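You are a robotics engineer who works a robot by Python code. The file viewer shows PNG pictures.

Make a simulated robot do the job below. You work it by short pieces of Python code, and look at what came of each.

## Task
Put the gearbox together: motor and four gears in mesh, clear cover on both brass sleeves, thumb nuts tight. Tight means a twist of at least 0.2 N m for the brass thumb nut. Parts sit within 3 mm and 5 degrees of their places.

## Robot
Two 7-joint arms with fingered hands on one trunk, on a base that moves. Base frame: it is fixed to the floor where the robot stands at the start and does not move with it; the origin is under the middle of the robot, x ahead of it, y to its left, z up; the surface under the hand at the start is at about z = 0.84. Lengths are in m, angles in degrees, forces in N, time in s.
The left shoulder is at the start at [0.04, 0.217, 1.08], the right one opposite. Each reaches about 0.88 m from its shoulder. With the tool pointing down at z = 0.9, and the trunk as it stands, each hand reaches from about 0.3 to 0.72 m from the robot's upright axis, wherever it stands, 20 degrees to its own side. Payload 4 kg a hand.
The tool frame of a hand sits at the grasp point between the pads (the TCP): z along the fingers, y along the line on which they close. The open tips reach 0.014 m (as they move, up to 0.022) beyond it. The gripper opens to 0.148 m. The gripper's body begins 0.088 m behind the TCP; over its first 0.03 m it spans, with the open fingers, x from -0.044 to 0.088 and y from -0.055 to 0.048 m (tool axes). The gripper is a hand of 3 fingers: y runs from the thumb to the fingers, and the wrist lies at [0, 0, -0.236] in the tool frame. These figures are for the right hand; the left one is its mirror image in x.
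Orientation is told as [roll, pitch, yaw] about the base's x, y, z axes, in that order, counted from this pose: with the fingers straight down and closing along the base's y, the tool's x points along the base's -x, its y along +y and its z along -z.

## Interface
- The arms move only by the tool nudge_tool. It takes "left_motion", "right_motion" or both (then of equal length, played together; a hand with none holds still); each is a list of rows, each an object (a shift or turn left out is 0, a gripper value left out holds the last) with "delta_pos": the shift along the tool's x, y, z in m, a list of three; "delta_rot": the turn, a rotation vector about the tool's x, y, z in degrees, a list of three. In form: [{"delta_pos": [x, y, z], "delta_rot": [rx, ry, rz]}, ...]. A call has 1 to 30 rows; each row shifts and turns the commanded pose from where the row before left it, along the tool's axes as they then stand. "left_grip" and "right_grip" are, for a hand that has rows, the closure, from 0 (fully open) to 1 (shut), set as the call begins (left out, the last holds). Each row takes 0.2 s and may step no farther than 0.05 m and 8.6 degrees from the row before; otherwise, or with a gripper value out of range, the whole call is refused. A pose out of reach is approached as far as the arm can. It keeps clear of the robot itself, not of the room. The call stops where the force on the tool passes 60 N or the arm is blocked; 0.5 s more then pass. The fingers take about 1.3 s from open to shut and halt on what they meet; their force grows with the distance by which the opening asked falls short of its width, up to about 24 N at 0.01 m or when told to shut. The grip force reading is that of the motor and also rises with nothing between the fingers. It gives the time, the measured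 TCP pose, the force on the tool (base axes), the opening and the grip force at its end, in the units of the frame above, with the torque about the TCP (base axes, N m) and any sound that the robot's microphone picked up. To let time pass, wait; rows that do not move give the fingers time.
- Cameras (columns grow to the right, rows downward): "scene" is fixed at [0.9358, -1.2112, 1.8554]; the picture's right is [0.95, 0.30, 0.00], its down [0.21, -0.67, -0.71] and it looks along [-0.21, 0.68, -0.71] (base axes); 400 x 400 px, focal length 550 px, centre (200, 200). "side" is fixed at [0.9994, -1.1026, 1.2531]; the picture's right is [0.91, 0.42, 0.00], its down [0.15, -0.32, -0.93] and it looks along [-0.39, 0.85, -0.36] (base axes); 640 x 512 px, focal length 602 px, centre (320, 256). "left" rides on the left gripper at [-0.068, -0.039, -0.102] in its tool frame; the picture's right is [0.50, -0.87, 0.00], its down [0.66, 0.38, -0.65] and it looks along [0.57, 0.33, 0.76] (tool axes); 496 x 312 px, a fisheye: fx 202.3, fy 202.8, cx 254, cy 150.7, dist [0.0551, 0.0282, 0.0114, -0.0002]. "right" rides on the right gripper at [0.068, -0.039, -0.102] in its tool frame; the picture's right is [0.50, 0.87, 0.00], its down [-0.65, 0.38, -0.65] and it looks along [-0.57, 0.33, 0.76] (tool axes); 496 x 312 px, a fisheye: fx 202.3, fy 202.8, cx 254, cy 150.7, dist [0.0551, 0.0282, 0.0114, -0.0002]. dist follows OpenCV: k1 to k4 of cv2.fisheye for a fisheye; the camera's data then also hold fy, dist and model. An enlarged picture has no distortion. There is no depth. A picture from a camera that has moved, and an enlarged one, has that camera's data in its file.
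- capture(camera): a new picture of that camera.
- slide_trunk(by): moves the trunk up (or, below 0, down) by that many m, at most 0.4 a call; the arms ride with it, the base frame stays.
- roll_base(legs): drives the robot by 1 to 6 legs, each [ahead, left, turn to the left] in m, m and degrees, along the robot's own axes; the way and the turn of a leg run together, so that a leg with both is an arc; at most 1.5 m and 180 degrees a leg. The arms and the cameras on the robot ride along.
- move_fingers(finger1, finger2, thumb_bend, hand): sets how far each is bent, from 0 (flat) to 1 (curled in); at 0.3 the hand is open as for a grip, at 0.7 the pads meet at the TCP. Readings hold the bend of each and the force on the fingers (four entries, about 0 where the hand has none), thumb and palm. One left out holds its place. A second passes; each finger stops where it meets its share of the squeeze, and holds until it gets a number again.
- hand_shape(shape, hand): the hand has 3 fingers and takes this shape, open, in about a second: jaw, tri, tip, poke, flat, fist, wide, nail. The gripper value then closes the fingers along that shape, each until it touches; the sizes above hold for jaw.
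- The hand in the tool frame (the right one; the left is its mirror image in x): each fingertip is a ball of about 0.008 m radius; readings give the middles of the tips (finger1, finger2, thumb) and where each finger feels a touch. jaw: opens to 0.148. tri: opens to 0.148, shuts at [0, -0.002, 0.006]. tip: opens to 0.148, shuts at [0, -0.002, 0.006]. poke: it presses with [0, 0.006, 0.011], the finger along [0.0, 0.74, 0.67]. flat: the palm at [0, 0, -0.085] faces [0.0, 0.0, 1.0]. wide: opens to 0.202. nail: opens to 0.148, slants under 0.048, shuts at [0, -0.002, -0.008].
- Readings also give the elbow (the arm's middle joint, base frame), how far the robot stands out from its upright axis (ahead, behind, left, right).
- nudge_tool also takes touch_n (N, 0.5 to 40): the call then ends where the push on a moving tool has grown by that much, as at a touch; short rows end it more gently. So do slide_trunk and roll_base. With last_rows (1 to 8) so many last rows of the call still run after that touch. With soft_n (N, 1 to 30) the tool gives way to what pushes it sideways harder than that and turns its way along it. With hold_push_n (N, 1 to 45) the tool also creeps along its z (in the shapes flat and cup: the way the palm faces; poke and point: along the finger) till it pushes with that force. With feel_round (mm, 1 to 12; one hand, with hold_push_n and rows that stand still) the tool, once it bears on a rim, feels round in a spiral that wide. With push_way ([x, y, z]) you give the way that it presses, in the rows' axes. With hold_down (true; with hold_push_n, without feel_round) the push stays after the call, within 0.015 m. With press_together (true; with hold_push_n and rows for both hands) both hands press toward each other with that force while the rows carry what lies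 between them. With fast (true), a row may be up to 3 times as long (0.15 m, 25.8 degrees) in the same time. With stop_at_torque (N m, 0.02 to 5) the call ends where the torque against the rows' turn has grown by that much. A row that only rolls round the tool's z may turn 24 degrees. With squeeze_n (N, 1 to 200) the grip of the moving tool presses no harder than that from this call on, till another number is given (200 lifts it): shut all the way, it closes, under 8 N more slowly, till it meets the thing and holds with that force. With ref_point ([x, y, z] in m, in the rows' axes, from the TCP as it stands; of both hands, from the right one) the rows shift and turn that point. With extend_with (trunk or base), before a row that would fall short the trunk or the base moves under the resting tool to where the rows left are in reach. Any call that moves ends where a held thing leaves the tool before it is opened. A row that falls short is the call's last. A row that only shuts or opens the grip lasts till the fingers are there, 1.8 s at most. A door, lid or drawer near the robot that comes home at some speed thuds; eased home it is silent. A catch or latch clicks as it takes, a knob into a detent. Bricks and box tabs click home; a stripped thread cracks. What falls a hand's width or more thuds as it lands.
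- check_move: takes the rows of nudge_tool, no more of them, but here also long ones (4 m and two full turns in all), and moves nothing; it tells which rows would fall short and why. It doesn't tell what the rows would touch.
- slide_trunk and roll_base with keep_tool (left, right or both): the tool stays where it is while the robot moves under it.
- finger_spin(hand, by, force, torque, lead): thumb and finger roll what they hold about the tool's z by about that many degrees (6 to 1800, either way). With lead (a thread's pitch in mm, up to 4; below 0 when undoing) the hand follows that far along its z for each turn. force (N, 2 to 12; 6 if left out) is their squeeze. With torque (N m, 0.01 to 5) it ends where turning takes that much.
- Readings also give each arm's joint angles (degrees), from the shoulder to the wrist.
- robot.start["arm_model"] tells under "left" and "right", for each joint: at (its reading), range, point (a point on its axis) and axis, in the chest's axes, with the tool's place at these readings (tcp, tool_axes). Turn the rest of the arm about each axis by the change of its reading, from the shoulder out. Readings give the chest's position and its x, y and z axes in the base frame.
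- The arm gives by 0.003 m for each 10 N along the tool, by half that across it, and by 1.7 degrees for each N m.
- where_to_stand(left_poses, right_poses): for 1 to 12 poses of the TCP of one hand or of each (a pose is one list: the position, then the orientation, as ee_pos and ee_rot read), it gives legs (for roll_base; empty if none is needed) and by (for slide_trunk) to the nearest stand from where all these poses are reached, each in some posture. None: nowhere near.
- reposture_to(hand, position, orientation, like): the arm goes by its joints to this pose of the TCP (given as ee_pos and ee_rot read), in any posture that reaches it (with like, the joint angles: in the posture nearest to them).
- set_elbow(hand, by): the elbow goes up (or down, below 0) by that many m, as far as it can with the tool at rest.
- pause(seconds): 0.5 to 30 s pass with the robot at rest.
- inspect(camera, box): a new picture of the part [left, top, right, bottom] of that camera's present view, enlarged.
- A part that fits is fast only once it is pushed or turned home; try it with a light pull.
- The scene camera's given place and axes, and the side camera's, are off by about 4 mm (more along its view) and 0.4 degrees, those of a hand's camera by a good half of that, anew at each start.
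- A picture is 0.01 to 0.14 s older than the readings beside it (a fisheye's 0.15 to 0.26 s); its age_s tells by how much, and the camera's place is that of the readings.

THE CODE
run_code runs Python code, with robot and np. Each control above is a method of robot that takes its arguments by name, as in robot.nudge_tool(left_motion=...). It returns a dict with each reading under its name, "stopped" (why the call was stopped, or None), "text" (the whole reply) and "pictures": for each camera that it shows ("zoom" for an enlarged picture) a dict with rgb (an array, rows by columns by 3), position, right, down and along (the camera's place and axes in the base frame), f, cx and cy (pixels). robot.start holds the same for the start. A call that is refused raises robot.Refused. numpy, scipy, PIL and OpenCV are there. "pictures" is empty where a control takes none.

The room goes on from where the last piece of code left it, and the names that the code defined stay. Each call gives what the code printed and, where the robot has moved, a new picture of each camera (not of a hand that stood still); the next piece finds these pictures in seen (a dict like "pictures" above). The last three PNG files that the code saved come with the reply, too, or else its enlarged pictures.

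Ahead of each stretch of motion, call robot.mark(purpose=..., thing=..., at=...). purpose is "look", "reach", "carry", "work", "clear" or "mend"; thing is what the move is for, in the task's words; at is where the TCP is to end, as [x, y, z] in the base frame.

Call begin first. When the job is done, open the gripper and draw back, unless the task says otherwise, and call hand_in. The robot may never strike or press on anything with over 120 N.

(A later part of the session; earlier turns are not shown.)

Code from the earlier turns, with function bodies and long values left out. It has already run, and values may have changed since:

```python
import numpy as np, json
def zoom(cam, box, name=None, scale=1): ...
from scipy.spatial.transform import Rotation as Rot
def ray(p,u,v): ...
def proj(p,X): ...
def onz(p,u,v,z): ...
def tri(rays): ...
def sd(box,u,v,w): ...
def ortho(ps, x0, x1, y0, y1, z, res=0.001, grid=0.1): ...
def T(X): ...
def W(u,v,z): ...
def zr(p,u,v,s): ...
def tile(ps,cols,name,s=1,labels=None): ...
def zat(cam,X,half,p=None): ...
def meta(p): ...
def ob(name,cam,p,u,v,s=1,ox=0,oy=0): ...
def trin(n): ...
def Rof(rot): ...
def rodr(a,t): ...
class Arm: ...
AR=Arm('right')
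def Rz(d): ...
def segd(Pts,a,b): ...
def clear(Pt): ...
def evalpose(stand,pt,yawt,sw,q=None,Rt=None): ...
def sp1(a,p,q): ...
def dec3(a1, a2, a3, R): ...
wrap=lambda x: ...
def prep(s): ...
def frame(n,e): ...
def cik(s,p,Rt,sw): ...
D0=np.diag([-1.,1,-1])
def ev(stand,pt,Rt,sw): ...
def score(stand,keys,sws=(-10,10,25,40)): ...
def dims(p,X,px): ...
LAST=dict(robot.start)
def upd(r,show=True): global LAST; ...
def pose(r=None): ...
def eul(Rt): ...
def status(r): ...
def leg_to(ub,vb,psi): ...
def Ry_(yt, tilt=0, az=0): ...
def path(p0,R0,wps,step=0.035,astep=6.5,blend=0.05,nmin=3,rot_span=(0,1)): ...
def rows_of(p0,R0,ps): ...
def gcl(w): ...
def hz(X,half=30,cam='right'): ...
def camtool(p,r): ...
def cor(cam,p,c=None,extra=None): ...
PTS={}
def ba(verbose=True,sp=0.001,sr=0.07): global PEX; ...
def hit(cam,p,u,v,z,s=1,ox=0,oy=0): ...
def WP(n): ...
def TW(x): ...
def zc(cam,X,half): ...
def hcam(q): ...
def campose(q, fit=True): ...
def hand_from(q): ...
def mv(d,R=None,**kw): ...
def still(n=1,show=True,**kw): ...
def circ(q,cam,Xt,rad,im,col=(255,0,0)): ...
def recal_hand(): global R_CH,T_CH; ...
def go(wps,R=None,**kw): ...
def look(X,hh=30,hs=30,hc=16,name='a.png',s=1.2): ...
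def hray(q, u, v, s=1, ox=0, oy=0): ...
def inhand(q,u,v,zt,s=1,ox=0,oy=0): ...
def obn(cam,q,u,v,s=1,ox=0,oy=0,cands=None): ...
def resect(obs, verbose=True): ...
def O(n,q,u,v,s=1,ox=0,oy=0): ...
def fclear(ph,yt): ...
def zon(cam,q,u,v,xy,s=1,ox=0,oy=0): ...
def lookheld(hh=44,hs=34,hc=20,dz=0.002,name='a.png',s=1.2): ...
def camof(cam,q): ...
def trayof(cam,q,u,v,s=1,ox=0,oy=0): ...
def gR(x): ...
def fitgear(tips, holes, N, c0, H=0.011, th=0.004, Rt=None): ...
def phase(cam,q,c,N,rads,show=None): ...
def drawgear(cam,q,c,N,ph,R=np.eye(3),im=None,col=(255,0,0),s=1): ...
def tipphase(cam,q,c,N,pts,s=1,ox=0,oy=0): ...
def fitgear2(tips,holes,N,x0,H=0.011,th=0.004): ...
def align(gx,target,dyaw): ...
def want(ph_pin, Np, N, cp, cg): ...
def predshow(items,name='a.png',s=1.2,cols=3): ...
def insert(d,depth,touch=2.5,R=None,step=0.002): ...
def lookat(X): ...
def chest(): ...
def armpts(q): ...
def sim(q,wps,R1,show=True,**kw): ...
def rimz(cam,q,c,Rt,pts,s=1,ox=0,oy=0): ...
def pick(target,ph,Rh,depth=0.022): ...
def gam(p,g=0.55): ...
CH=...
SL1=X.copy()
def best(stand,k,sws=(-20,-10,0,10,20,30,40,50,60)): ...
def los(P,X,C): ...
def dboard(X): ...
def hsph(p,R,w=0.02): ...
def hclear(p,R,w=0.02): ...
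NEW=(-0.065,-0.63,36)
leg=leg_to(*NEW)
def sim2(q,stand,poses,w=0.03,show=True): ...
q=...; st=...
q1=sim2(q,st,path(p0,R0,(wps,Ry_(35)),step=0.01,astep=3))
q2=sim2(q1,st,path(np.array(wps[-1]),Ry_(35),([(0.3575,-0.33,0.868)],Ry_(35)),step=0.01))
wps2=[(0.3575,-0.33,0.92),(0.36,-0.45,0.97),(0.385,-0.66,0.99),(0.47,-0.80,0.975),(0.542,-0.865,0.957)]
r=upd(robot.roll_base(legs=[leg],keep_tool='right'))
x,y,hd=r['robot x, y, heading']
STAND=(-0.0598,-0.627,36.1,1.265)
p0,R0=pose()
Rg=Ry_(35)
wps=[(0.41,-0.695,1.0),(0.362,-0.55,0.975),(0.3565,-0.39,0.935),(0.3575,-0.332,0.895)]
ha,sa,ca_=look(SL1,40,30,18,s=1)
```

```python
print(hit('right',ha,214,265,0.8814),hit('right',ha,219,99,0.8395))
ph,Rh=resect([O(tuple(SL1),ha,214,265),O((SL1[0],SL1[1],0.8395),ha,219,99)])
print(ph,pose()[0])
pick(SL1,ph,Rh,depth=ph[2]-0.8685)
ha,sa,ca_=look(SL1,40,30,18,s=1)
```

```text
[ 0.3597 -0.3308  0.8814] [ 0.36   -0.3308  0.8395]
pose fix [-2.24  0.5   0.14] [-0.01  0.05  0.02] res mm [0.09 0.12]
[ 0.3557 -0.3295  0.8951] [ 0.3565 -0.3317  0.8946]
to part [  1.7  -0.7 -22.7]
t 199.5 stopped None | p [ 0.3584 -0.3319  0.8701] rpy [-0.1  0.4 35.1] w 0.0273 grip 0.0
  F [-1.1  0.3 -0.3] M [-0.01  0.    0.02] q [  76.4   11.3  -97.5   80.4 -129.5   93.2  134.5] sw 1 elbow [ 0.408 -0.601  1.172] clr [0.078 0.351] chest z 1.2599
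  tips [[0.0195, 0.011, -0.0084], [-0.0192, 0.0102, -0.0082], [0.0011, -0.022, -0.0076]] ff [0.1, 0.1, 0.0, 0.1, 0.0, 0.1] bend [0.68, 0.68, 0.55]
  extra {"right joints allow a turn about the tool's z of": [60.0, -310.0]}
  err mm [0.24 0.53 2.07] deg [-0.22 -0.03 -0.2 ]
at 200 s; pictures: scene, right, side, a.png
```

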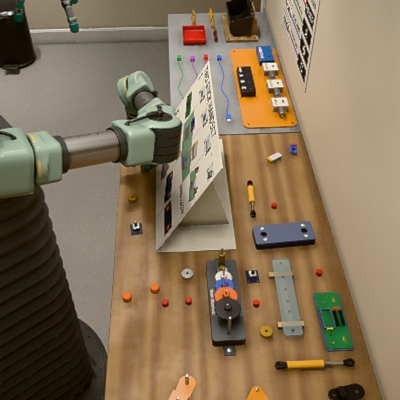

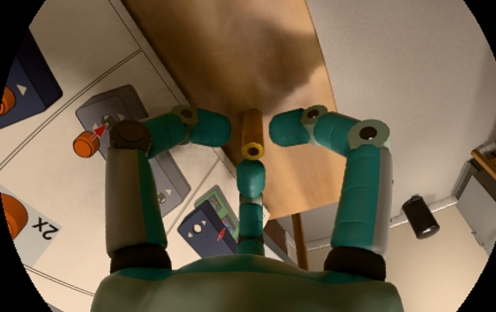

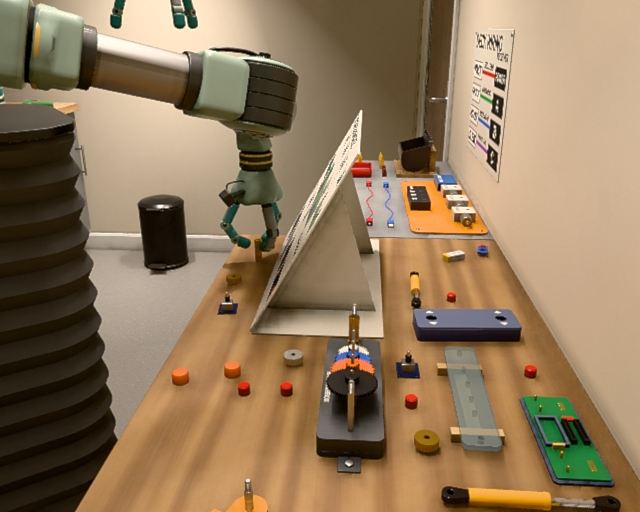

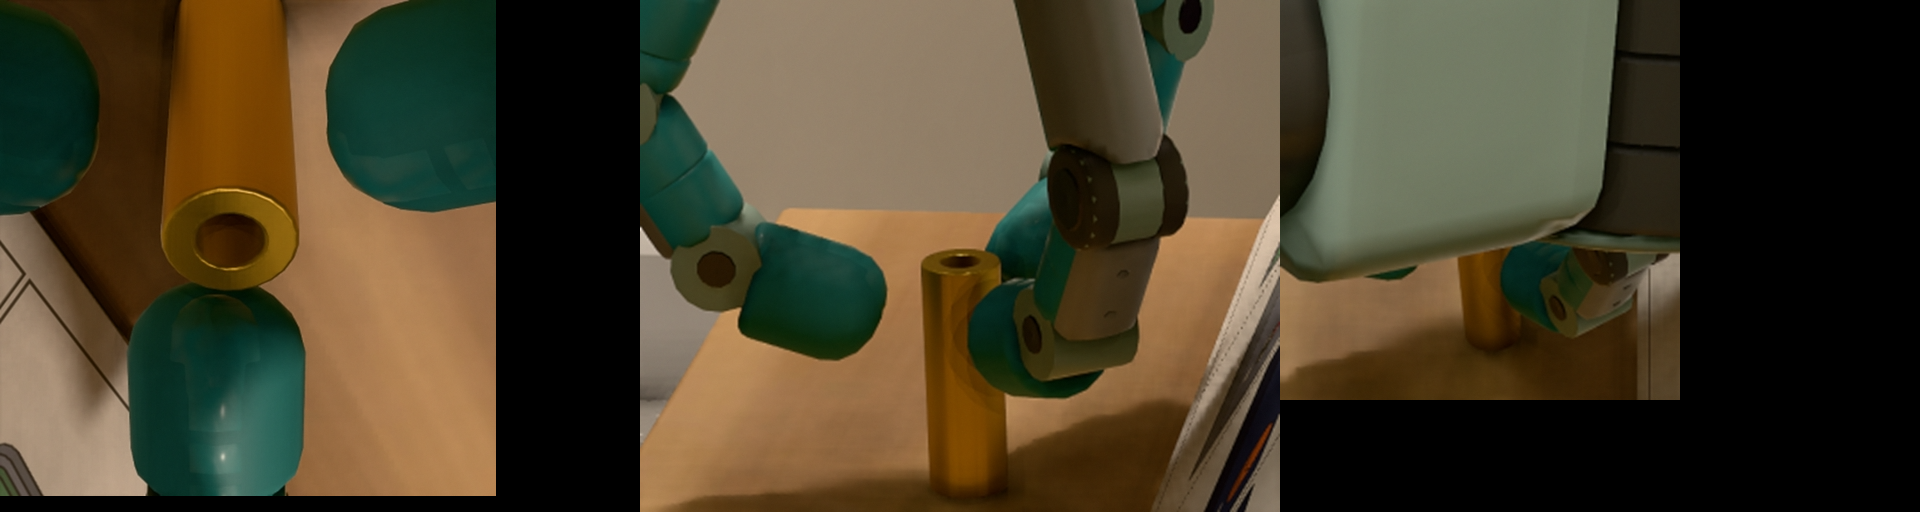

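```python
ph,Rh=resect([O(tuple(SL1),ha,230.5,239)])
print(ph,pose()[0], 'top in hand',np.round(Rh.T@(SL1-ph)*1000,2))
# previous held sleeve: top at (-1.29,0.5,-13.2), bottom (-1.47,0.16,28.8)
print(np.round(Rh@(Rh.T@(SL1-ph)-np.array([-0.0006,0.0,-0.0135]))*1000,2))
```

```text
pose fix [0.59 0.86 0.9 ] [ 0.01 -0.   -0.  ] res mm [0.02]
[ 0.3593 -0.3303  0.8698] [ 0.3584 -0.3319  0.8701] top in hand [  1.52   1.11 -11.54]
[-2.38 -0.32 -1.95]
at 200 s; pictures: none, as the robot has not moved
```

```python
mv([-0.0021,-0.0003,-0.0018],Rg,still=1)
ha,sa,ca_=lookheld(s=1)
```

```text
t 200.4 stopped None | p [ 0.3552 -0.3328  0.8667] rpy [ 0.1 -0.4 35.1] w 0.0273 grip 0.0
  F [-0.5 -0.1  0.1] M [-0.   -0.01 -0.01] q [  76.2   11.5  -97.7   81.6 -130.4   92.9  135.8] sw 1 elbow [ 0.408 -0.601  1.168] clr [0.077 0.35 ] chest z 1.2599
  tips [[0.0195, 0.011, -0.0084], [-0.0192, 0.0102, -0.0082], [0.0011, -0.022, -0.0076]] ff [0.0, 0.0, 0.0, 0.0, 0.0, 0.0] bend [0.68, 0.68, 0.55]
  extra {"right joints allow a turn about the tool's z of": [50.0, -310.0]}
  err mm [-1.13 -0.62 -1.6 ] deg [ 0.31 -0.27  0.1 ]
at 200 s; pictures: scene, side, a.png
```

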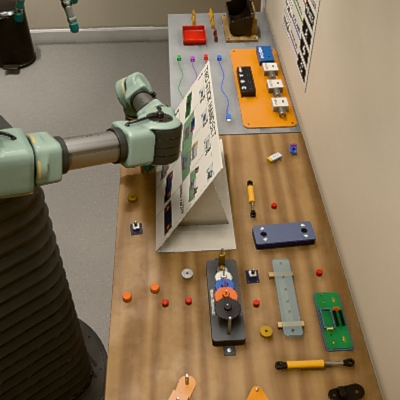

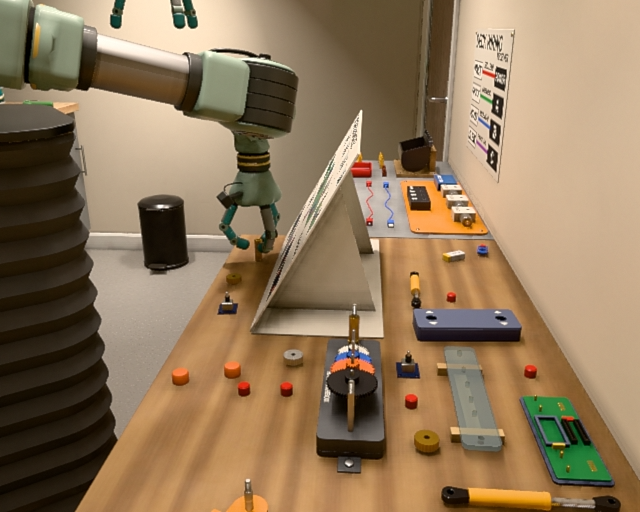

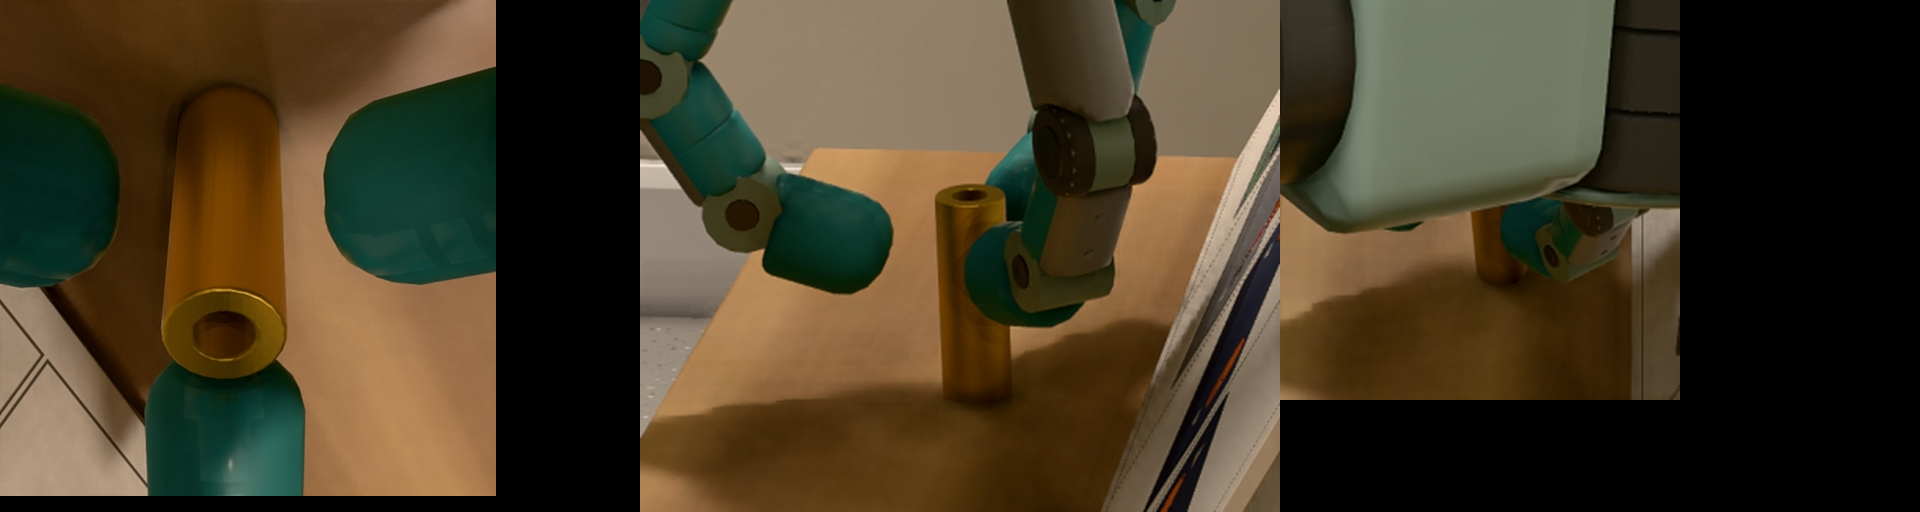

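```python
still(1,right_grip=1.0,squeeze_n=7)
if LAST['right_finger_force']<4: still(3)
robot.mark(purpose='carry',thing='brass sleeve',at=W(0.542,-0.865,0.894).tolist())
if 0.008<LAST['right_width']<0.015:
    mv([0,0,0.014],step=0.008)
ha,sa,ca_=lookheld(s=1)
```

```text
t 202.1 stopped None | p [ 0.3565 -0.3325  0.8656] rpy [ 0.1 -0.4 35.1] w 0.012 grip 7.5
  F [-0.3 -0.1 -1. ] M [-0.02 -0.02 -0.01] q [  76.1   11.5  -97.7   81.5 -130.5   92.8  135.9] sw 1 elbow [ 0.408 -0.601  1.168] clr [0.076 0.351] chest z 1.2599
  tips [[0.0104, 0.0048, -0.0084], [-0.0111, 0.0056, -0.0095], [-0.0005, -0.0144, -0.0092]] ff [5.3, 5.2, 0.0, 0.1, 4.3, 0.0] bend [0.73, 0.73, 0.6]
  extra {'left_mean force': [0.04, -0.1, 0.19], 'right_mean force': [-0.05, -0.09, 0.12], 'right_touch': [[0.0044, 0.002, -0.0095], [-0.0076, 0.0028, -0.0077], [-0.0007, -0.0081, -0.0082]], "right joints allow a turn about the tool's z of": [50.0, -310.0]}
t 203.2 stopped None | p [ 0.3565 -0.3331  0.8812] rpy [ 0.1 -0.4 35.1] w 0.012 grip 7.1
  F [ 1.1 -0.5  0.3] M [ 0.    0.01 -0.05] q [  77.5   11.9  -97.3   82.8 -129.9   94.1  135.9] sw 1 elbow [ 0.412 -0.603  1.179] clr [0.078 0.348] chest z 1.2599
  tips [[0.0104, 0.0048, -0.0084], [-0.0111, 0.0056, -0.0095], [-0.0005, -0.0144, -0.0092]] ff [5.4, 5.2, 0.0, 0.0, 4.3, 0.0] bend [0.73, 0.73, 0.6]
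  extra {'right_touch': [[0.0052, 0.0021, -0.0089], [-0.0074, 0.0031, -0.0083], [-0.0017, -0.0072, -0.0092]], "right joints allow a turn about the tool's z of": [60.0, -310.0]}
  err mm [-0.02 -0.63  1.6 ] deg [0. 0. 0.]
at 203 s; pictures: scene, right, side, a.png
```

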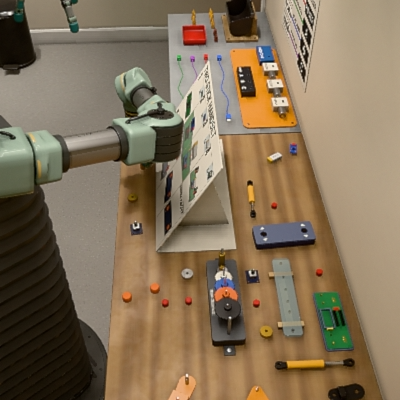

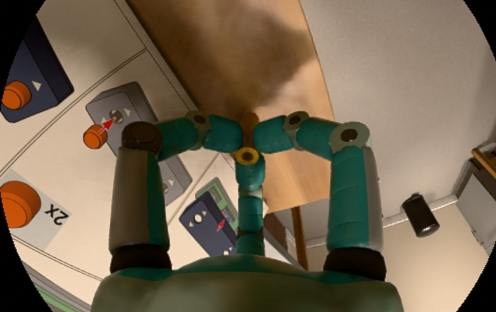

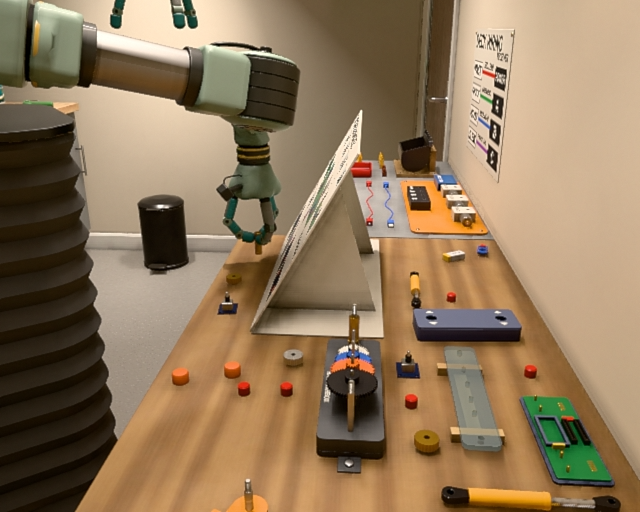

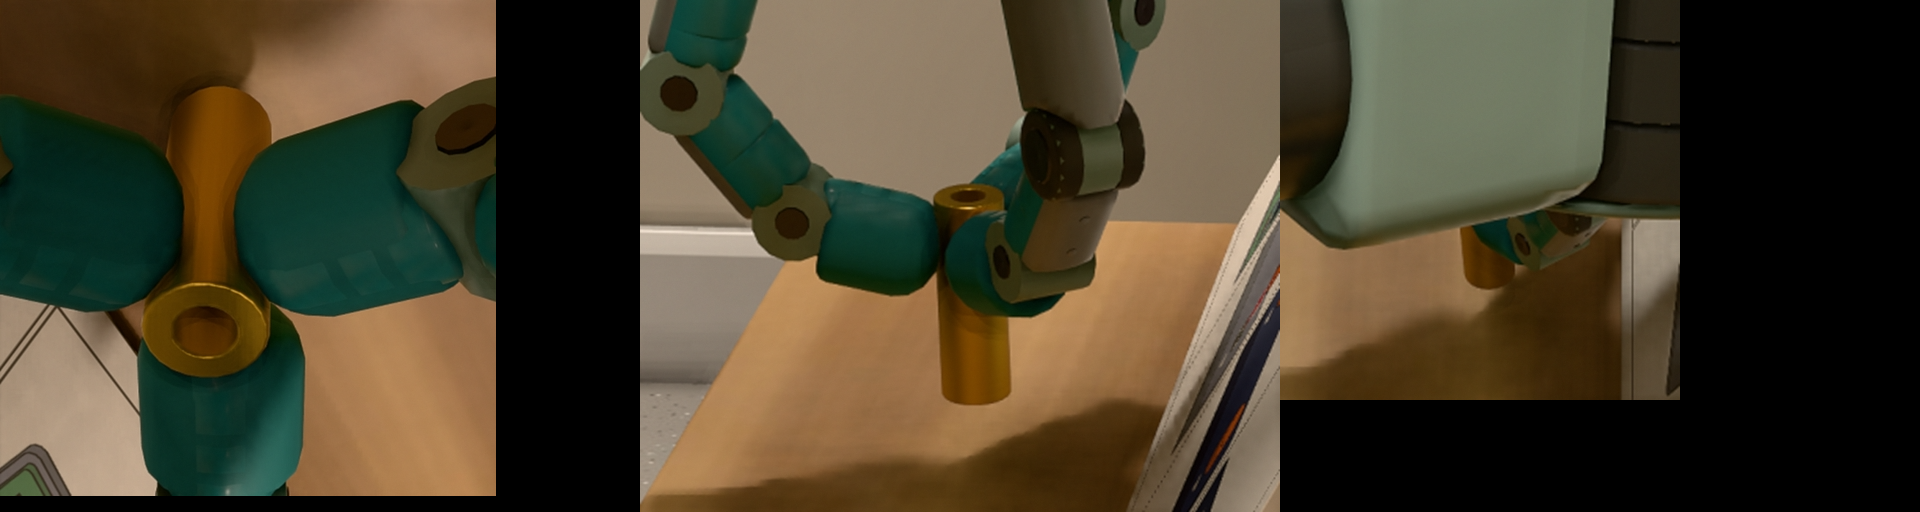

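```python
ph,Rh=hand_from(ha); p,R=pose()
E={}
for nm,(u1,v1),(u2,v2) in (('top',(206,329),(969,197)),('bot',(219,131),(976,394))):
    X,e=tri([trayof('right',ha,u1,v1),trayof('side',sa,u2,v2,1,640)]); E[nm]=X
    print(nm,np.round(X,4),np.round(np.array(e)*1000,2),'hand',np.round(Rh.T@(X-ph)*1000,2),'tool',np.round(R.T@(X-p)*1000,2))
ax=E['top']-E['bot']; print(np.linalg.norm(ax), np.degrees(ax[:2]/ax[2]), 'in tool',np.degrees((R.T@ax)[:2]/ax[2]))
wps2=[(0.3575,-0.34,0.93),(0.36,-0.46,0.97),(0.39,-0.67,0.99),(0.47,-0.81,0.975),(0.542,-0.865,0.957)]
for yt in (0,120):
    q3=sim2(np.array(LAST['right_joint angles']),STAND,path(p,R,(wps2,Ry_(yt)),step=0.01,astep=3,rot_span=(0.35,1)),w=0.012)
```

```text
top [ 0.3586 -0.3346  0.8963] [0.18 0.18] hand [  0.14  -1.91 -15.84] tool [ -0.96  -2.46 -15.12]
bot [ 0.3586 -0.3329  0.8543] [0.67 0.67] hand [-0.6  -0.38 26.17] tool [-1.69 -1.11 26.9 ]
0.042042319225939775 [-0.0283 -2.3948] in tool [ 1.0002 -1.843 ]
q [  86.   88. -100.  101. -120.   91.  112.] sw 10 err 0.0000 arm clr 0.086 hand clr 0.031 margin 11 elbow [ 0.34 -1.05  1.26]
q [  99.   88. -113.  101. -119.   91.   -7.] sw 11 err 0.0000 arm clr 0.086 hand clr 0.031 margin 11 elbow [ 0.34 -1.05  1.26]
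at 203 s; pictures: none, as the robot has not moved
```

```python
SB=np.array([-0.0015,-0.0012,0.027]); Rg=Ry_(120)
tgt=PTS['studN']+[0,0,0.008]-Rg@SB; print(tgt)
wps2=[(0.3575,-0.34,0.93),(0.36,-0.46,0.97),(0.39,-0.67,0.99),(0.47,-0.81,0.975),tuple(tgt)]
go(wps2,Rg,step=0.032,rot_span=(0.35,1),still=1)
X=PTS['studN']+[0,0,0.004]
ha=hz(W(*X),40); sa=zc('side',W(*X),34); ca_=zc('scene',W(*X),16)
tile([ha,sa,ca_],3,'a.png',1)
```

```text
[ 0.5417 -0.8671  0.9568]
t 209.1 stopped None | p [ 0.5392 -0.8654  0.9551] rpy [  0.2  -0.1 119.6] w 0.0114 grip 7.1
  F [ 0.  -0.8 -0.3] M [ 0.   -0.02  0.02] q [  91.    89.9 -105.8  103.1 -120.    90.1   -6.3] sw 11 elbow [ 0.339 -1.053  1.265] clr [0.207 0.36 ] chest z 1.2704
  tips [[0.0101, 0.0047, -0.0079], [-0.0111, 0.0056, -0.0095], [-0.0005, -0.0144, -0.0092]] ff [4.7, 5.2, 0.0, 0.0, 5.1, 0.0] bend [0.73, 0.72, 0.6]
  extra {'right_touch': [[0.005, 0.0014, -0.0083], [-0.0074, 0.0038, -0.0075], [-0.0011, -0.0086, -0.0087]], "right joints allow a turn about the tool's z of": [170.0, -160.0]}
  err mm [-2.44  1.71 -1.7 ] deg [-0.01  0.22 -0.4 ]
at 209 s; pictures: scene, right, side, a.png
```

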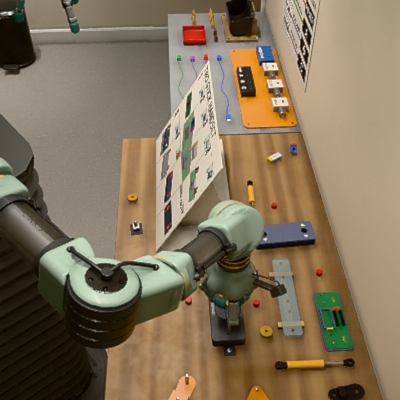

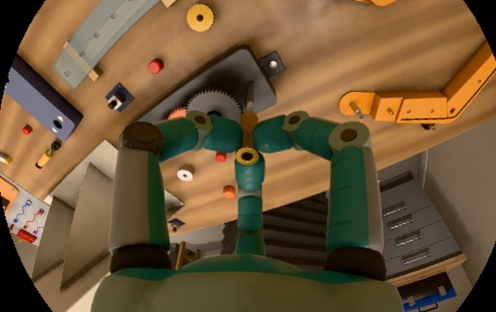

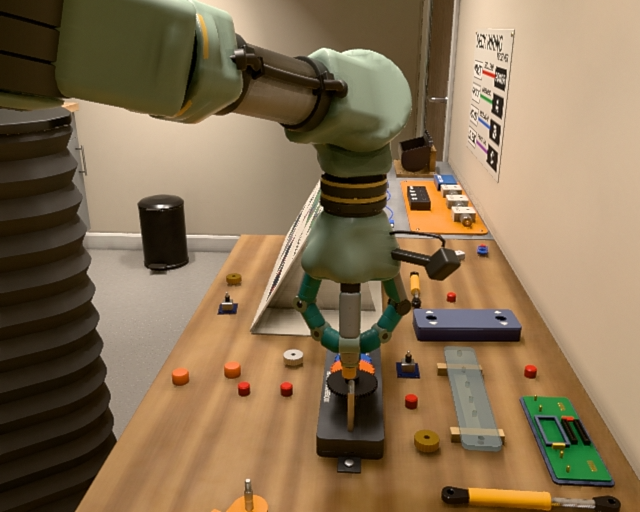

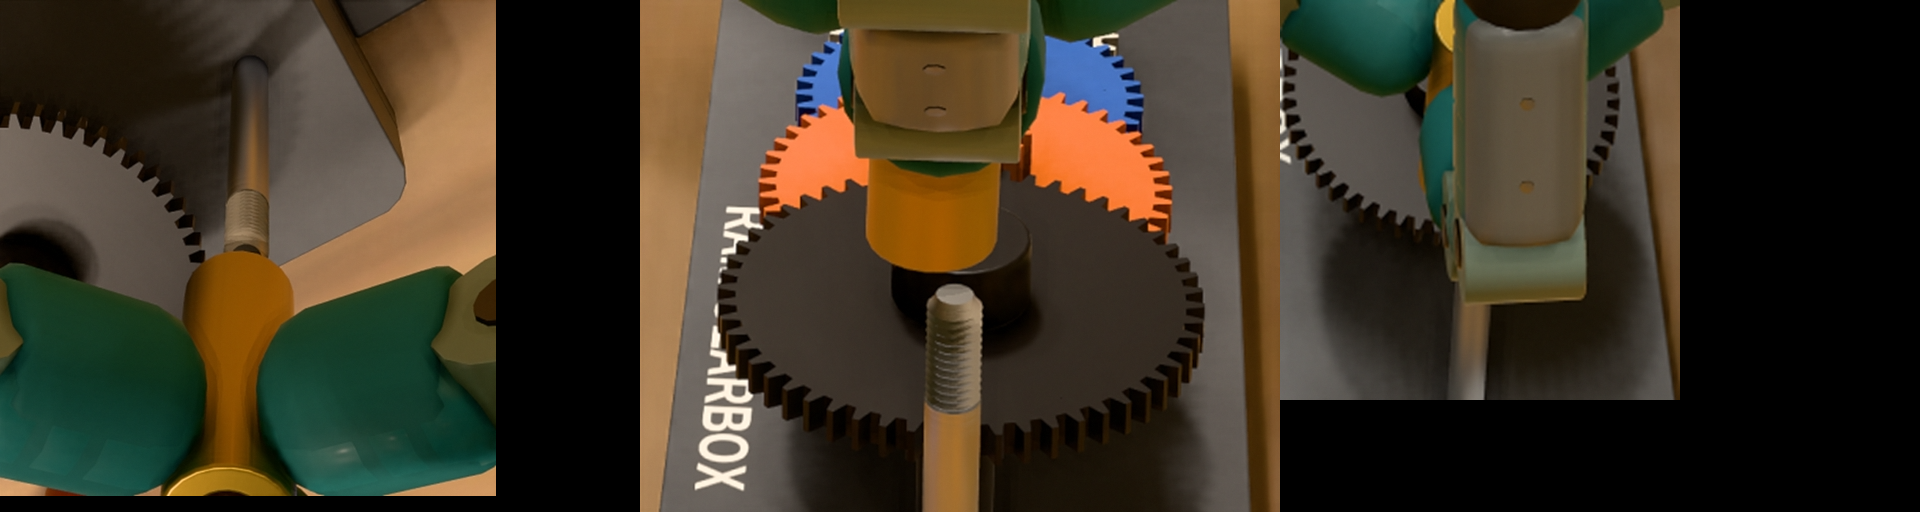

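```python
ph,Rh=resect([O('studN',ha,245.5,256),O((0.542,-0.8652,0.862),ha,251,72)])
Xb,e=tri([trayof('right',ha,238.5,298),trayof('side',sa,932,237,1,640)]); print('bottom',Xb,np.round(np.array(e)*1000,2),'hand',np.round(Rh.T@(Xb-ph)*1000,2))
d=PTS['studN']-Xb; print('to stud',np.round(d*1000,2), zon('side',sa,954,295,PTS['studN'],1,640))
dz=float(np.clip(d[2]+0.003,-0.005,0))
mv([0.0023,-0.0021,dz],Rg,still=1)
X=PTS['studN']+[0,0,0.002]
ha=hz(W(*X),26); sa=zc('side',W(*X),22); ca_=zc('scene',W(*X),14)
tile([ha,sa,ca_],3,'a.png',1)
```

```text
pose fix [1.3  0.1  0.14] [ 0.01 -0.03 -0.01] res mm [0.05 0.07]
bottom [ 0.5395 -0.8628  0.9271] [0.31 0.31] hand [-1.96 -0.56 27.22]
to stud [ 2.43 -2.36 -5.32] [ 0.5418 -0.8652  0.9218]
t 210.0 stopped None | p [ 0.5406 -0.8687  0.9529] rpy [ -0.2   0.1 120.1] w 0.0114 grip 7.2
  F [ 0.2 -0.1 -1.2] M [-0.01  0.   -0.02] q [  90.8   90.  -105.8  102.9 -120.1   89.4   -6.8] sw 11 elbow [ 0.341 -1.054  1.265] clr [0.208 0.361] chest z 1.2704
  tips [[0.0101, 0.0047, -0.0079], [-0.0111, 0.0056, -0.0095], [-0.0005, -0.0144, -0.0092]] ff [4.4, 5.6, 0.0, 0.0, 5.3, 0.0] bend [0.73, 0.73, 0.6]
  extra {'right_touch': [[0.0051, 0.0017, -0.0081], [-0.0063, 0.0034, -0.0077], [-0.0009, -0.0074, -0.0093]], "right joints allow a turn about the tool's z of": [180.0, -160.0]}
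  err mm [-0.88 -1.22  0.12] deg [ 0.01 -0.22  0.1 ]
at 210 s; pictures: scene, side, a.png
```

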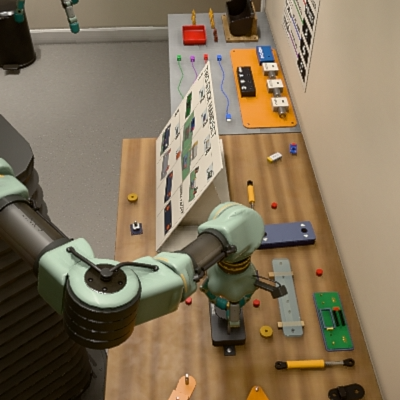

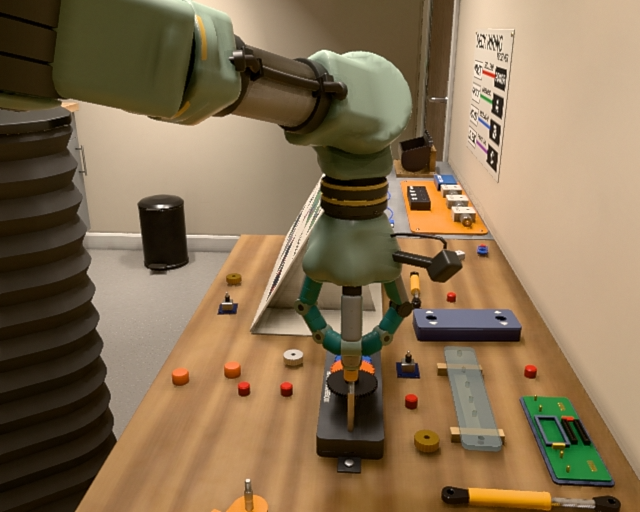

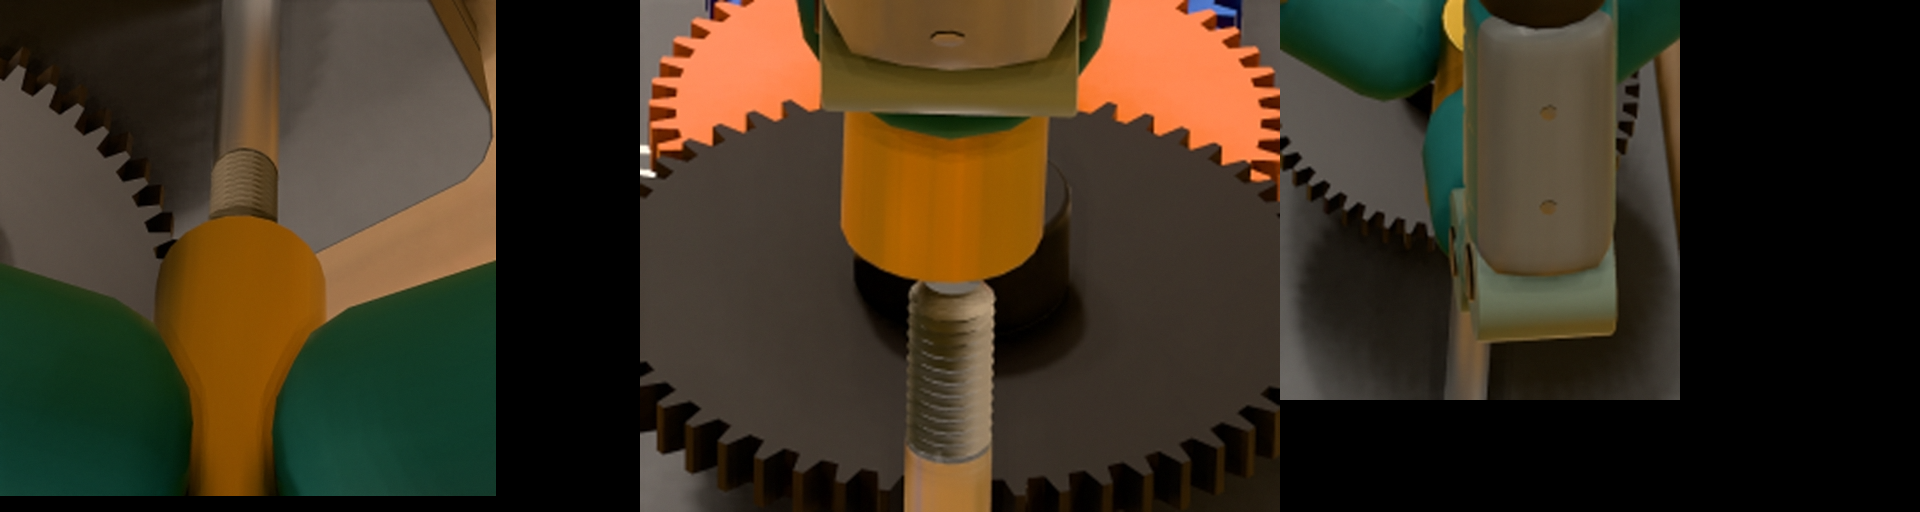

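```python
insert([0.00075,-0.00035],0.057,touch=3.0,R=Rg,step=0.003)
X=PTS['studN']+[0,0,-0.025]
ha=hz(W(*X),60); sa=zc('side',W(*X),54); ca_=zc('scene',W(*X),26)
tile([ha,sa,ca_],3,'a.png',1)
```

```text
t 215.4 stopped None | p [ 0.542  -0.8678  0.8964] rpy [  0.   0. 120.] w 0.0113 grip 7.0
  F [0.5 1.6 0. ] M [ 0.01 -0.   -0.01] q [  83.5   86.9 -109.3   99.1 -116.2   76.    -1.8] sw 20 elbow [ 0.353 -1.043  1.258] clr [0.197 0.351] chest z 1.2704
  tips [[0.0101, 0.0047, -0.0079], [-0.0128, 0.0056, -0.0081], [-0.0005, -0.0144, -0.0092]] ff [3.9, 5.7, 0.0, 0.0, 5.6, 0.0] bend [0.73, 0.72, 0.6]
  extra {'right_touch': [[0.0038, 0.0019, -0.0082], [-0.007, 0.003, -0.0077], [-0.0002, -0.0082, -0.0086]], "right joints allow a turn about the tool's z of": [170.0, -170.0]}
  went [  1.4   0.9 -56.5]
at 215 s; pictures: scene, right, side, a.png
```

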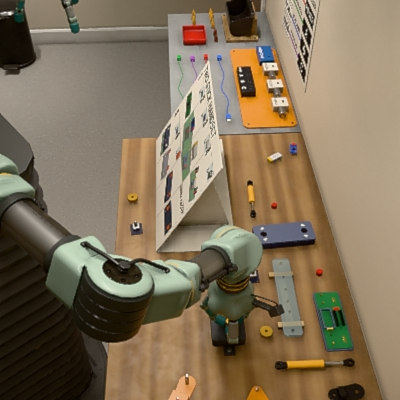

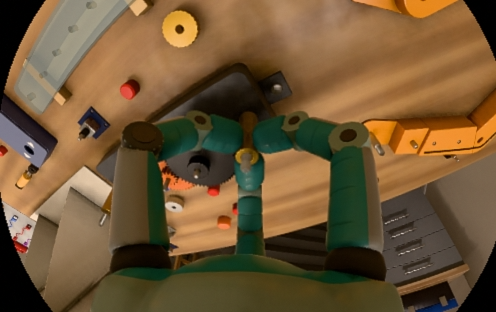

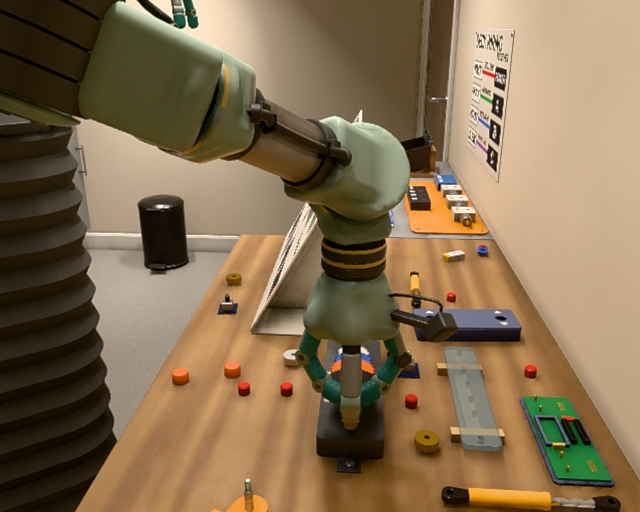

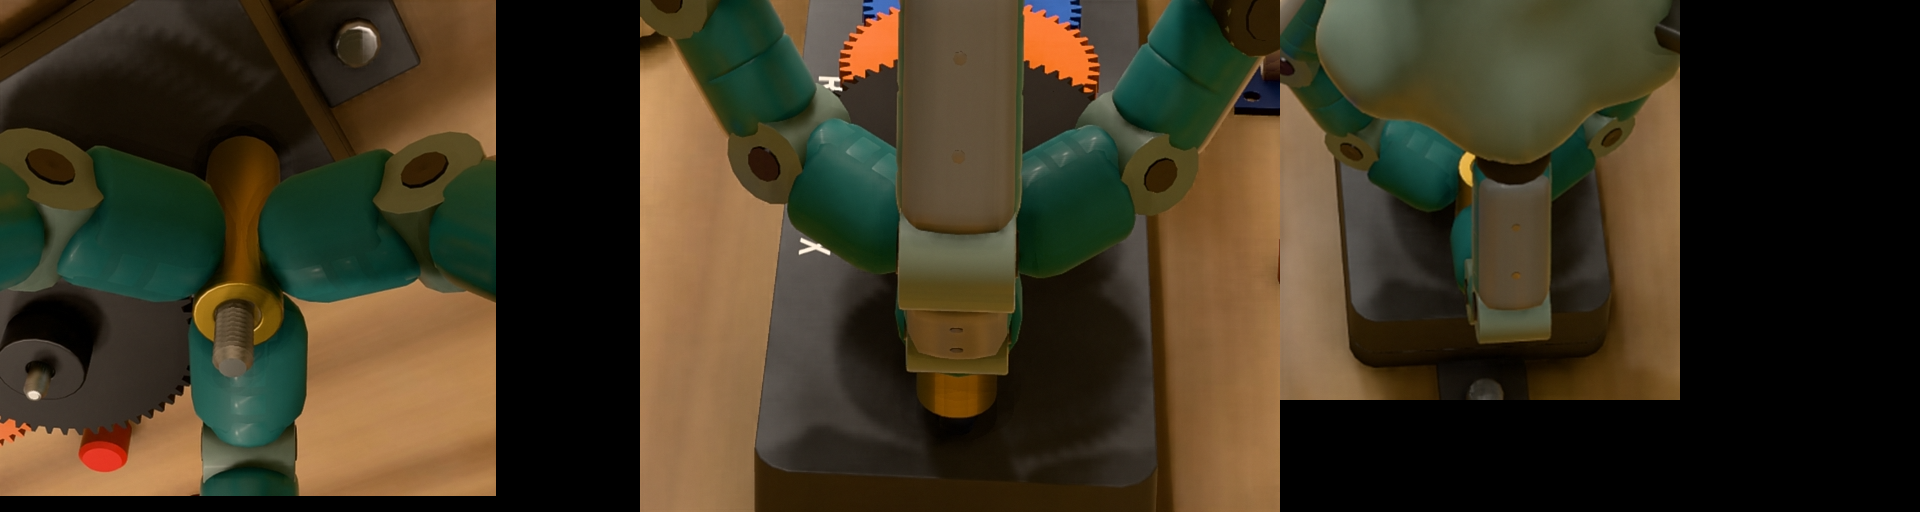

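```python
robot.mark(purpose='clear',thing='brass sleeve',at=W(0.548,-0.862,0.947).tolist())
still(1,right_grip=gcl(0.0195))
p0,R0=pose()
go([p0+[0,0,0.034],p0+[0.008,0.004,0.052]],step=0.016,blend=0.012)
CC=np.array([0.67925,-0.77135,0.856]); Rg=Ry_(88.7)
tg=np.array([0.6706,-0.7712,0.892])
robot.mark(purpose='reach',thing='clear cover',at=W(tg[0],tg[1],0.867).tolist())
p0,R0=pose(); wps=[(0.63,-0.80,0.945),tuple(tg)]
sim2(np.array(LAST['right_joint angles']),STAND,path(p0,R0,(wps,Rg),step=0.01,astep=3),w=0.076)
go(wps,Rg,width=0.076,step=0.025,still=2)
a=robot.capture(camera='right')['pictures']['right']
ha=hz(W(*CC),110); sa=zc('side',W(*CC),80); ca_=zc('scene',W(*CC),55)
tile([ha,sa,ca_],3,'a.png',1)
```

```text
t 216.5 stopped None | p [ 0.5416 -0.8705  0.8974] rpy [  0.   0. 120.] w 0.0193 grip 0.1
  F [-1.3 -0.4 -0.6] M [-0.06  0.    0.03] q [  83.5   87.  -109.3   99.1 -116.2   76.    -1.8] sw 20 elbow [ 0.353 -1.043  1.258] clr [0.198 0.352] chest z 1.2704
  tips [[0.0149, 0.008, -0.0078], [-0.0147, 0.0081, -0.0089], [0.0001, -0.0175, -0.0091]] ff [0.0, 0.0, 0.0, 0.1, 0.0, 0.1] bend [0.71, 0.71, 0.58]
  extra {'left_mean force': [0.13, 0.05, 0.01], 'right_mean force': [-0.21, 0.8, 0.03], "right joints allow a turn about the tool's z of": [170.0, -170.0]}
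t 218.2 stopped None | p [ 0.5523 -0.866   0.9475] rpy [  0.   0. 120.] w 0.0193 grip 0.0
  F [-0.7  0.3 -0.4] M [-0.03  0.01  0.  ] q [  88.    88.4 -104.   100.1 -118.9   88.1   -7.5] sw 12 elbow [ 0.348 -1.047  1.264] clr [0.205 0.352] chest z 1.2704
  tips [[0.0157, 0.0085, -0.0075], [-0.0158, 0.0087, -0.0079], [-0.0001, -0.0181, -0.0084]] ff [0.1, 0.0, 0.0, 0.0, 0.1, 0.0] bend [0.7, 0.7, 0.58]
  extra {"right joints allow a turn about the tool's z of": [180.0, -160.0]}
  err mm [ 2.78  0.48 -1.9 ] deg [0. 0. 0.]
q [  79.   59. -100.   59. -109.   83.   13.] sw 16 err 0.0000 arm clr 0.139 hand clr 0.084 margin 43 elbow [ 0.44 -0.9   1.22]
t 220.4 stopped None | p [ 0.6691 -0.77    0.8927] rpy [ 0.2 -0.2 88.8] w 0.0762 grip 0.2
  F [ 0.4 -0.7 -0.3] M [-0.02  0.04  0.01] q [  80.    61.5 -102.6   63.2 -107.5   81.3   15.4] sw 17 elbow [ 0.438 -0.909  1.229] clr [0.139 0.252] chest z 1.2694
  tips [[0.04, 0.0229, 0.0054], [-0.04, 0.0223, 0.0038], [0.0003, -0.0456, 0.0062]] ff [0.0, 0.0, 0.1, 0.0, 0.0, 0.0] bend [0.49, 0.49, 0.49]
  extra {'left_mean force': [0.37, 0.19, -0.09], 'right_mean force': [0.13, 0.58, -0.37], "right joints allow a turn about the tool's z of": [160.0, -180.0]}
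  err mm [-1.49  1.18  0.7 ] deg [0.2 0.2 0.1]
at 220 s; pictures: scene, right, side, a.png
```

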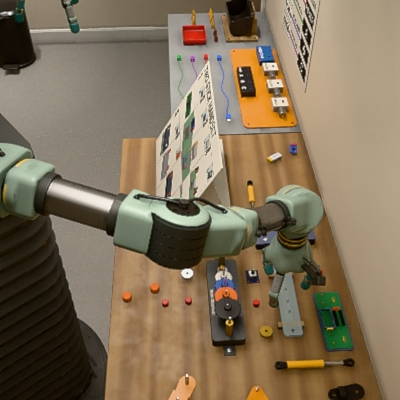

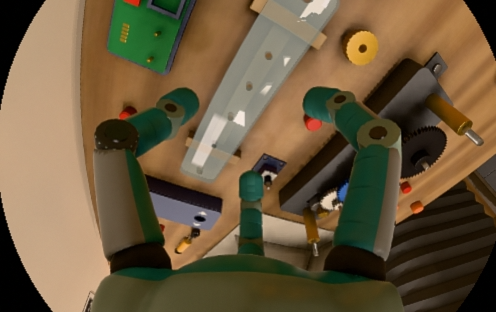

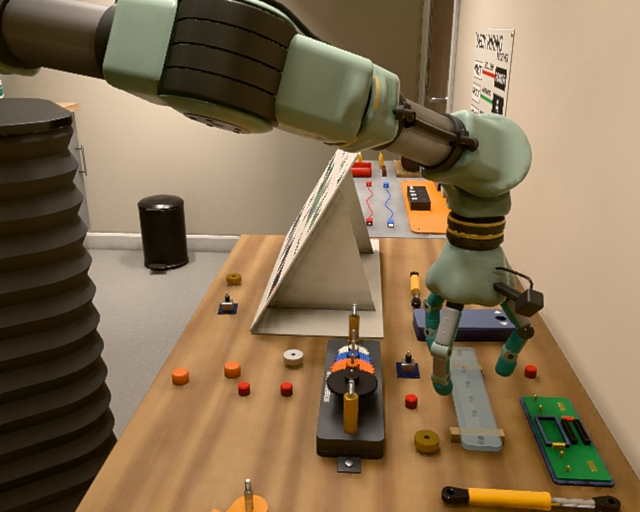

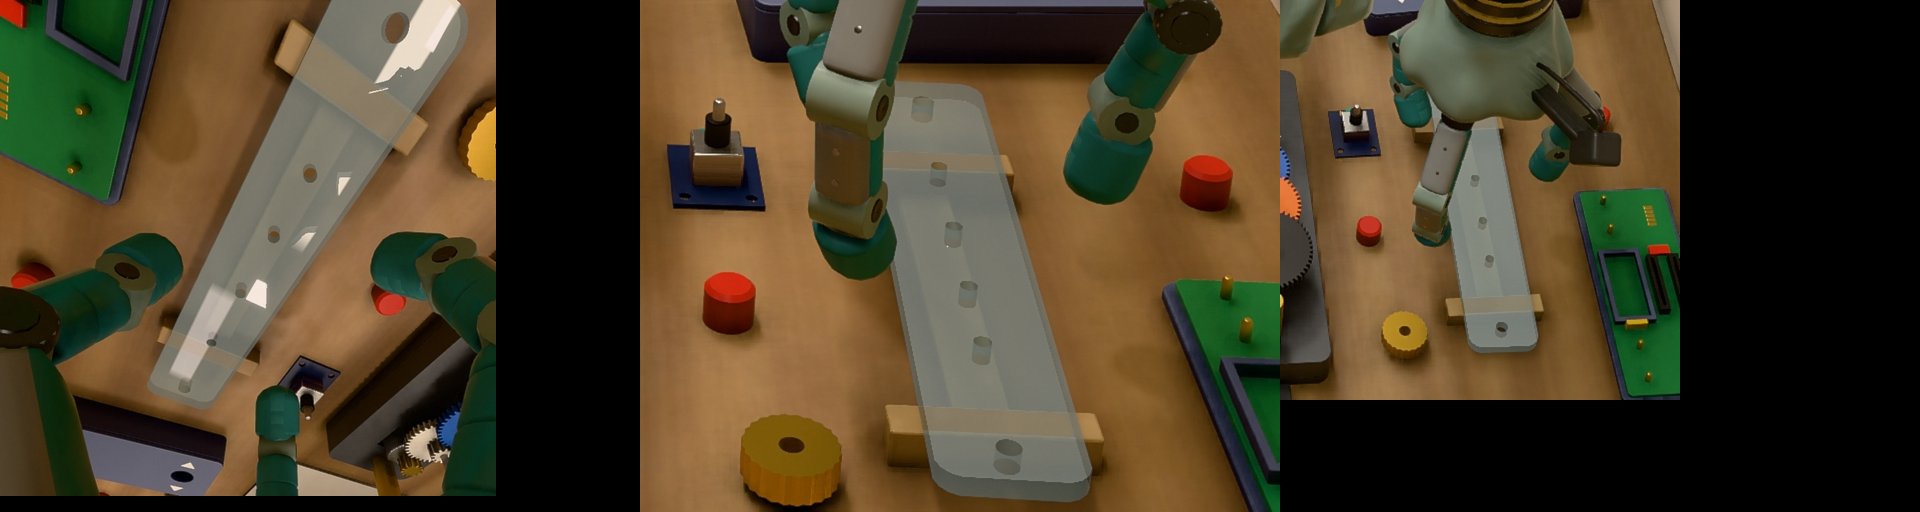

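```python
print(CH)
h1=hz(W(0.6785,-0.80,0.856),42); h2=hz(W(0.680,-0.745,0.856),42); h3=hz(W(0.6772,-0.85,0.856),30)
tile([h1,h2,h3],3,'a.png',1.28)
for q,ox in ((h1,0),(h2,635),(h3,1270)):
    print([tuple(np.round(np.array(proj(cor('right',q),W(c[0],c[1],0.856)))*1.28+[ox,0]).astype(int)) for c in CH])
```

```text
[[ 0.6813 -0.6823  0.856 ]
 [ 0.6804 -0.7221  0.856 ]
 [ 0.6795 -0.7567  0.856 ]
 [ 0.6788 -0.7876  0.856 ]
 [ 0.6781 -0.8145  0.856 ]
 [ 0.6772 -0.8604  0.856 ]]
[(np.int64(-85), np.int64(1017)), (np.int64(13), np.int64(848)), (np.int64(121), np.int64(664)), (np.int64(243), np.int64(457)), (np.int64(376), np.int64(230)), (np.int64(693), np.int64(-315))]
[(np.int64(769), np.int64(652)), (np.int64(878), np.int64(465)), (np.int64(998), np.int64(261)), (np.int64(1133), np.int64(30)), (np.int64(1281), np.int64(-221)), (np.int64(1633), np.int64(-827))]
[(np.int64(773), np.int64(1480)), (np.int64(883), np.int64(1291)), (np.int64(1005), np.int64(1085)), (np.int64(1141), np.int64(852)), (np.int64(1290), np.int64(599)), (np.int64(1646), np.int64(-13))]
at 220 s; pictures: a.png
```

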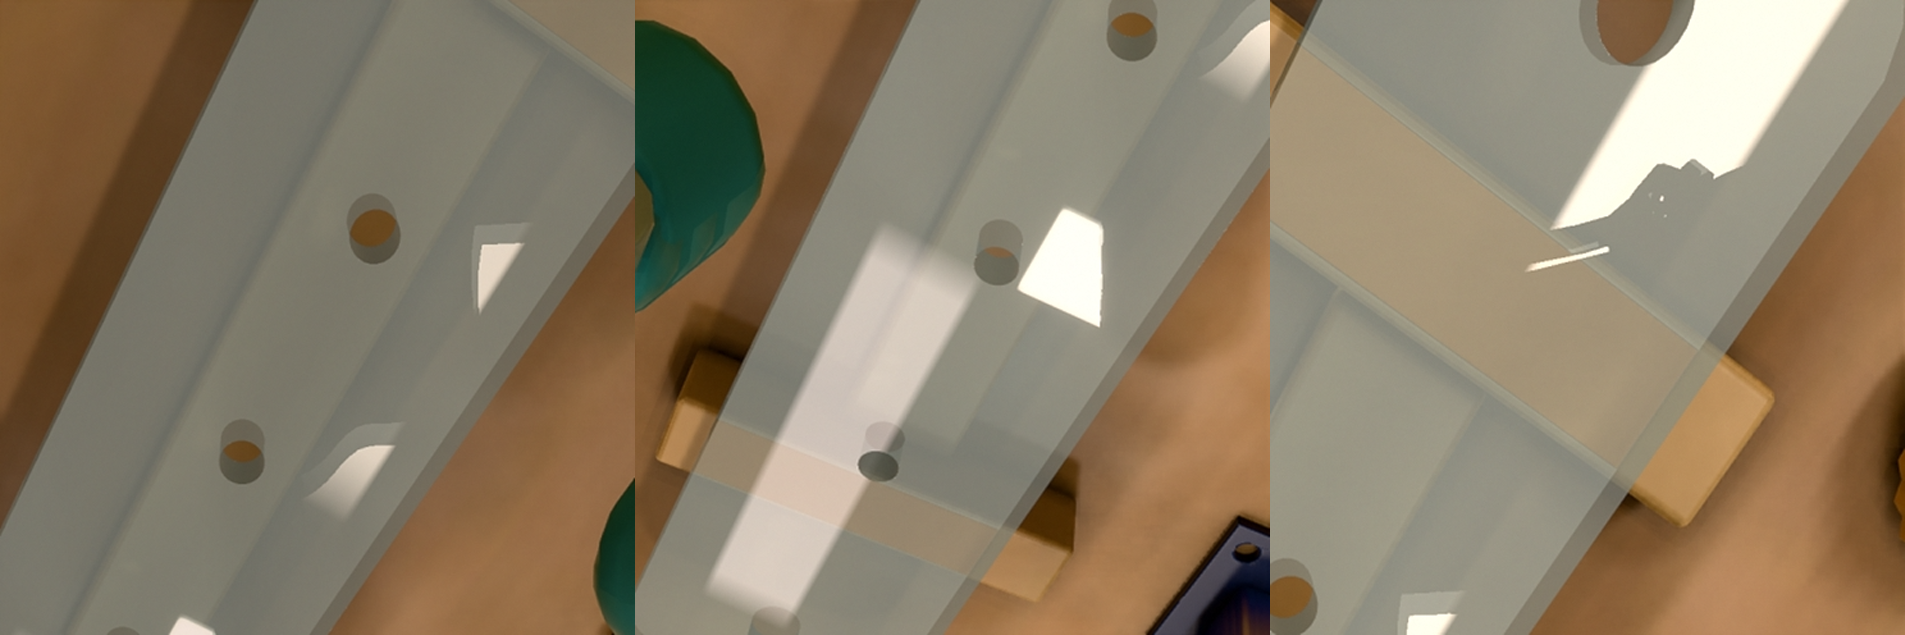

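```python
ph,Rh=resect([O(tuple(CH[4]),h1,374.5,237,1.28),O(tuple(CH[3]),h1,242,462,1.28),O(tuple(CH[3]),h2,1131.5,36,1.28,635),O(tuple(CH[2]),h2,997,266,1.28,635),O(tuple(CH[1]),h2,878,466,1.28,635)])
print(ph,pose()[0],np.round(Rot.from_matrix(Rh@D0).as_euler('xyz',degrees=True),2))
e=(CH[0]-CH[5]); e/=np.linalg.norm(e); n=np.array([e[1],-e[0],0])
for nm,q,u,v,ox in (('L',h1,258,0,0),('L',h1,0,535,0),('R',h1,635,222,0),('R',h1,330,635,0),('L',h2,920,0,635),('R',h2,945,635,635)):
    X=hit('right',q,u,v,0.856,1.28,ox); print(nm,np.round([(X-CC)@n*1000,(X-CC)@e*1000],1))
print('hand rel',np.round([(ph-CC)@n*1000,(ph-CC)@e*1000],1))
```

```text
pose fix [ 0.25 -0.78  0.37] [0.02 0.   0.03] res mm [0.06 0.07 0.03 0.22 0.2 ]
[ 0.6675 -0.77    0.8929] [ 0.6691 -0.77    0.8927] [ 0.16 -0.19 88.78]
L [ 19.6 -54.5]
L [19.8  5.5]
R [-21.7 -57.3]
R [-20.2  -2.5]
L [19.8 -9. ]
R [-20.1  73. ]
hand rel [-11.8   1.1]
at 220 s; pictures: none, as the robot has not moved
```

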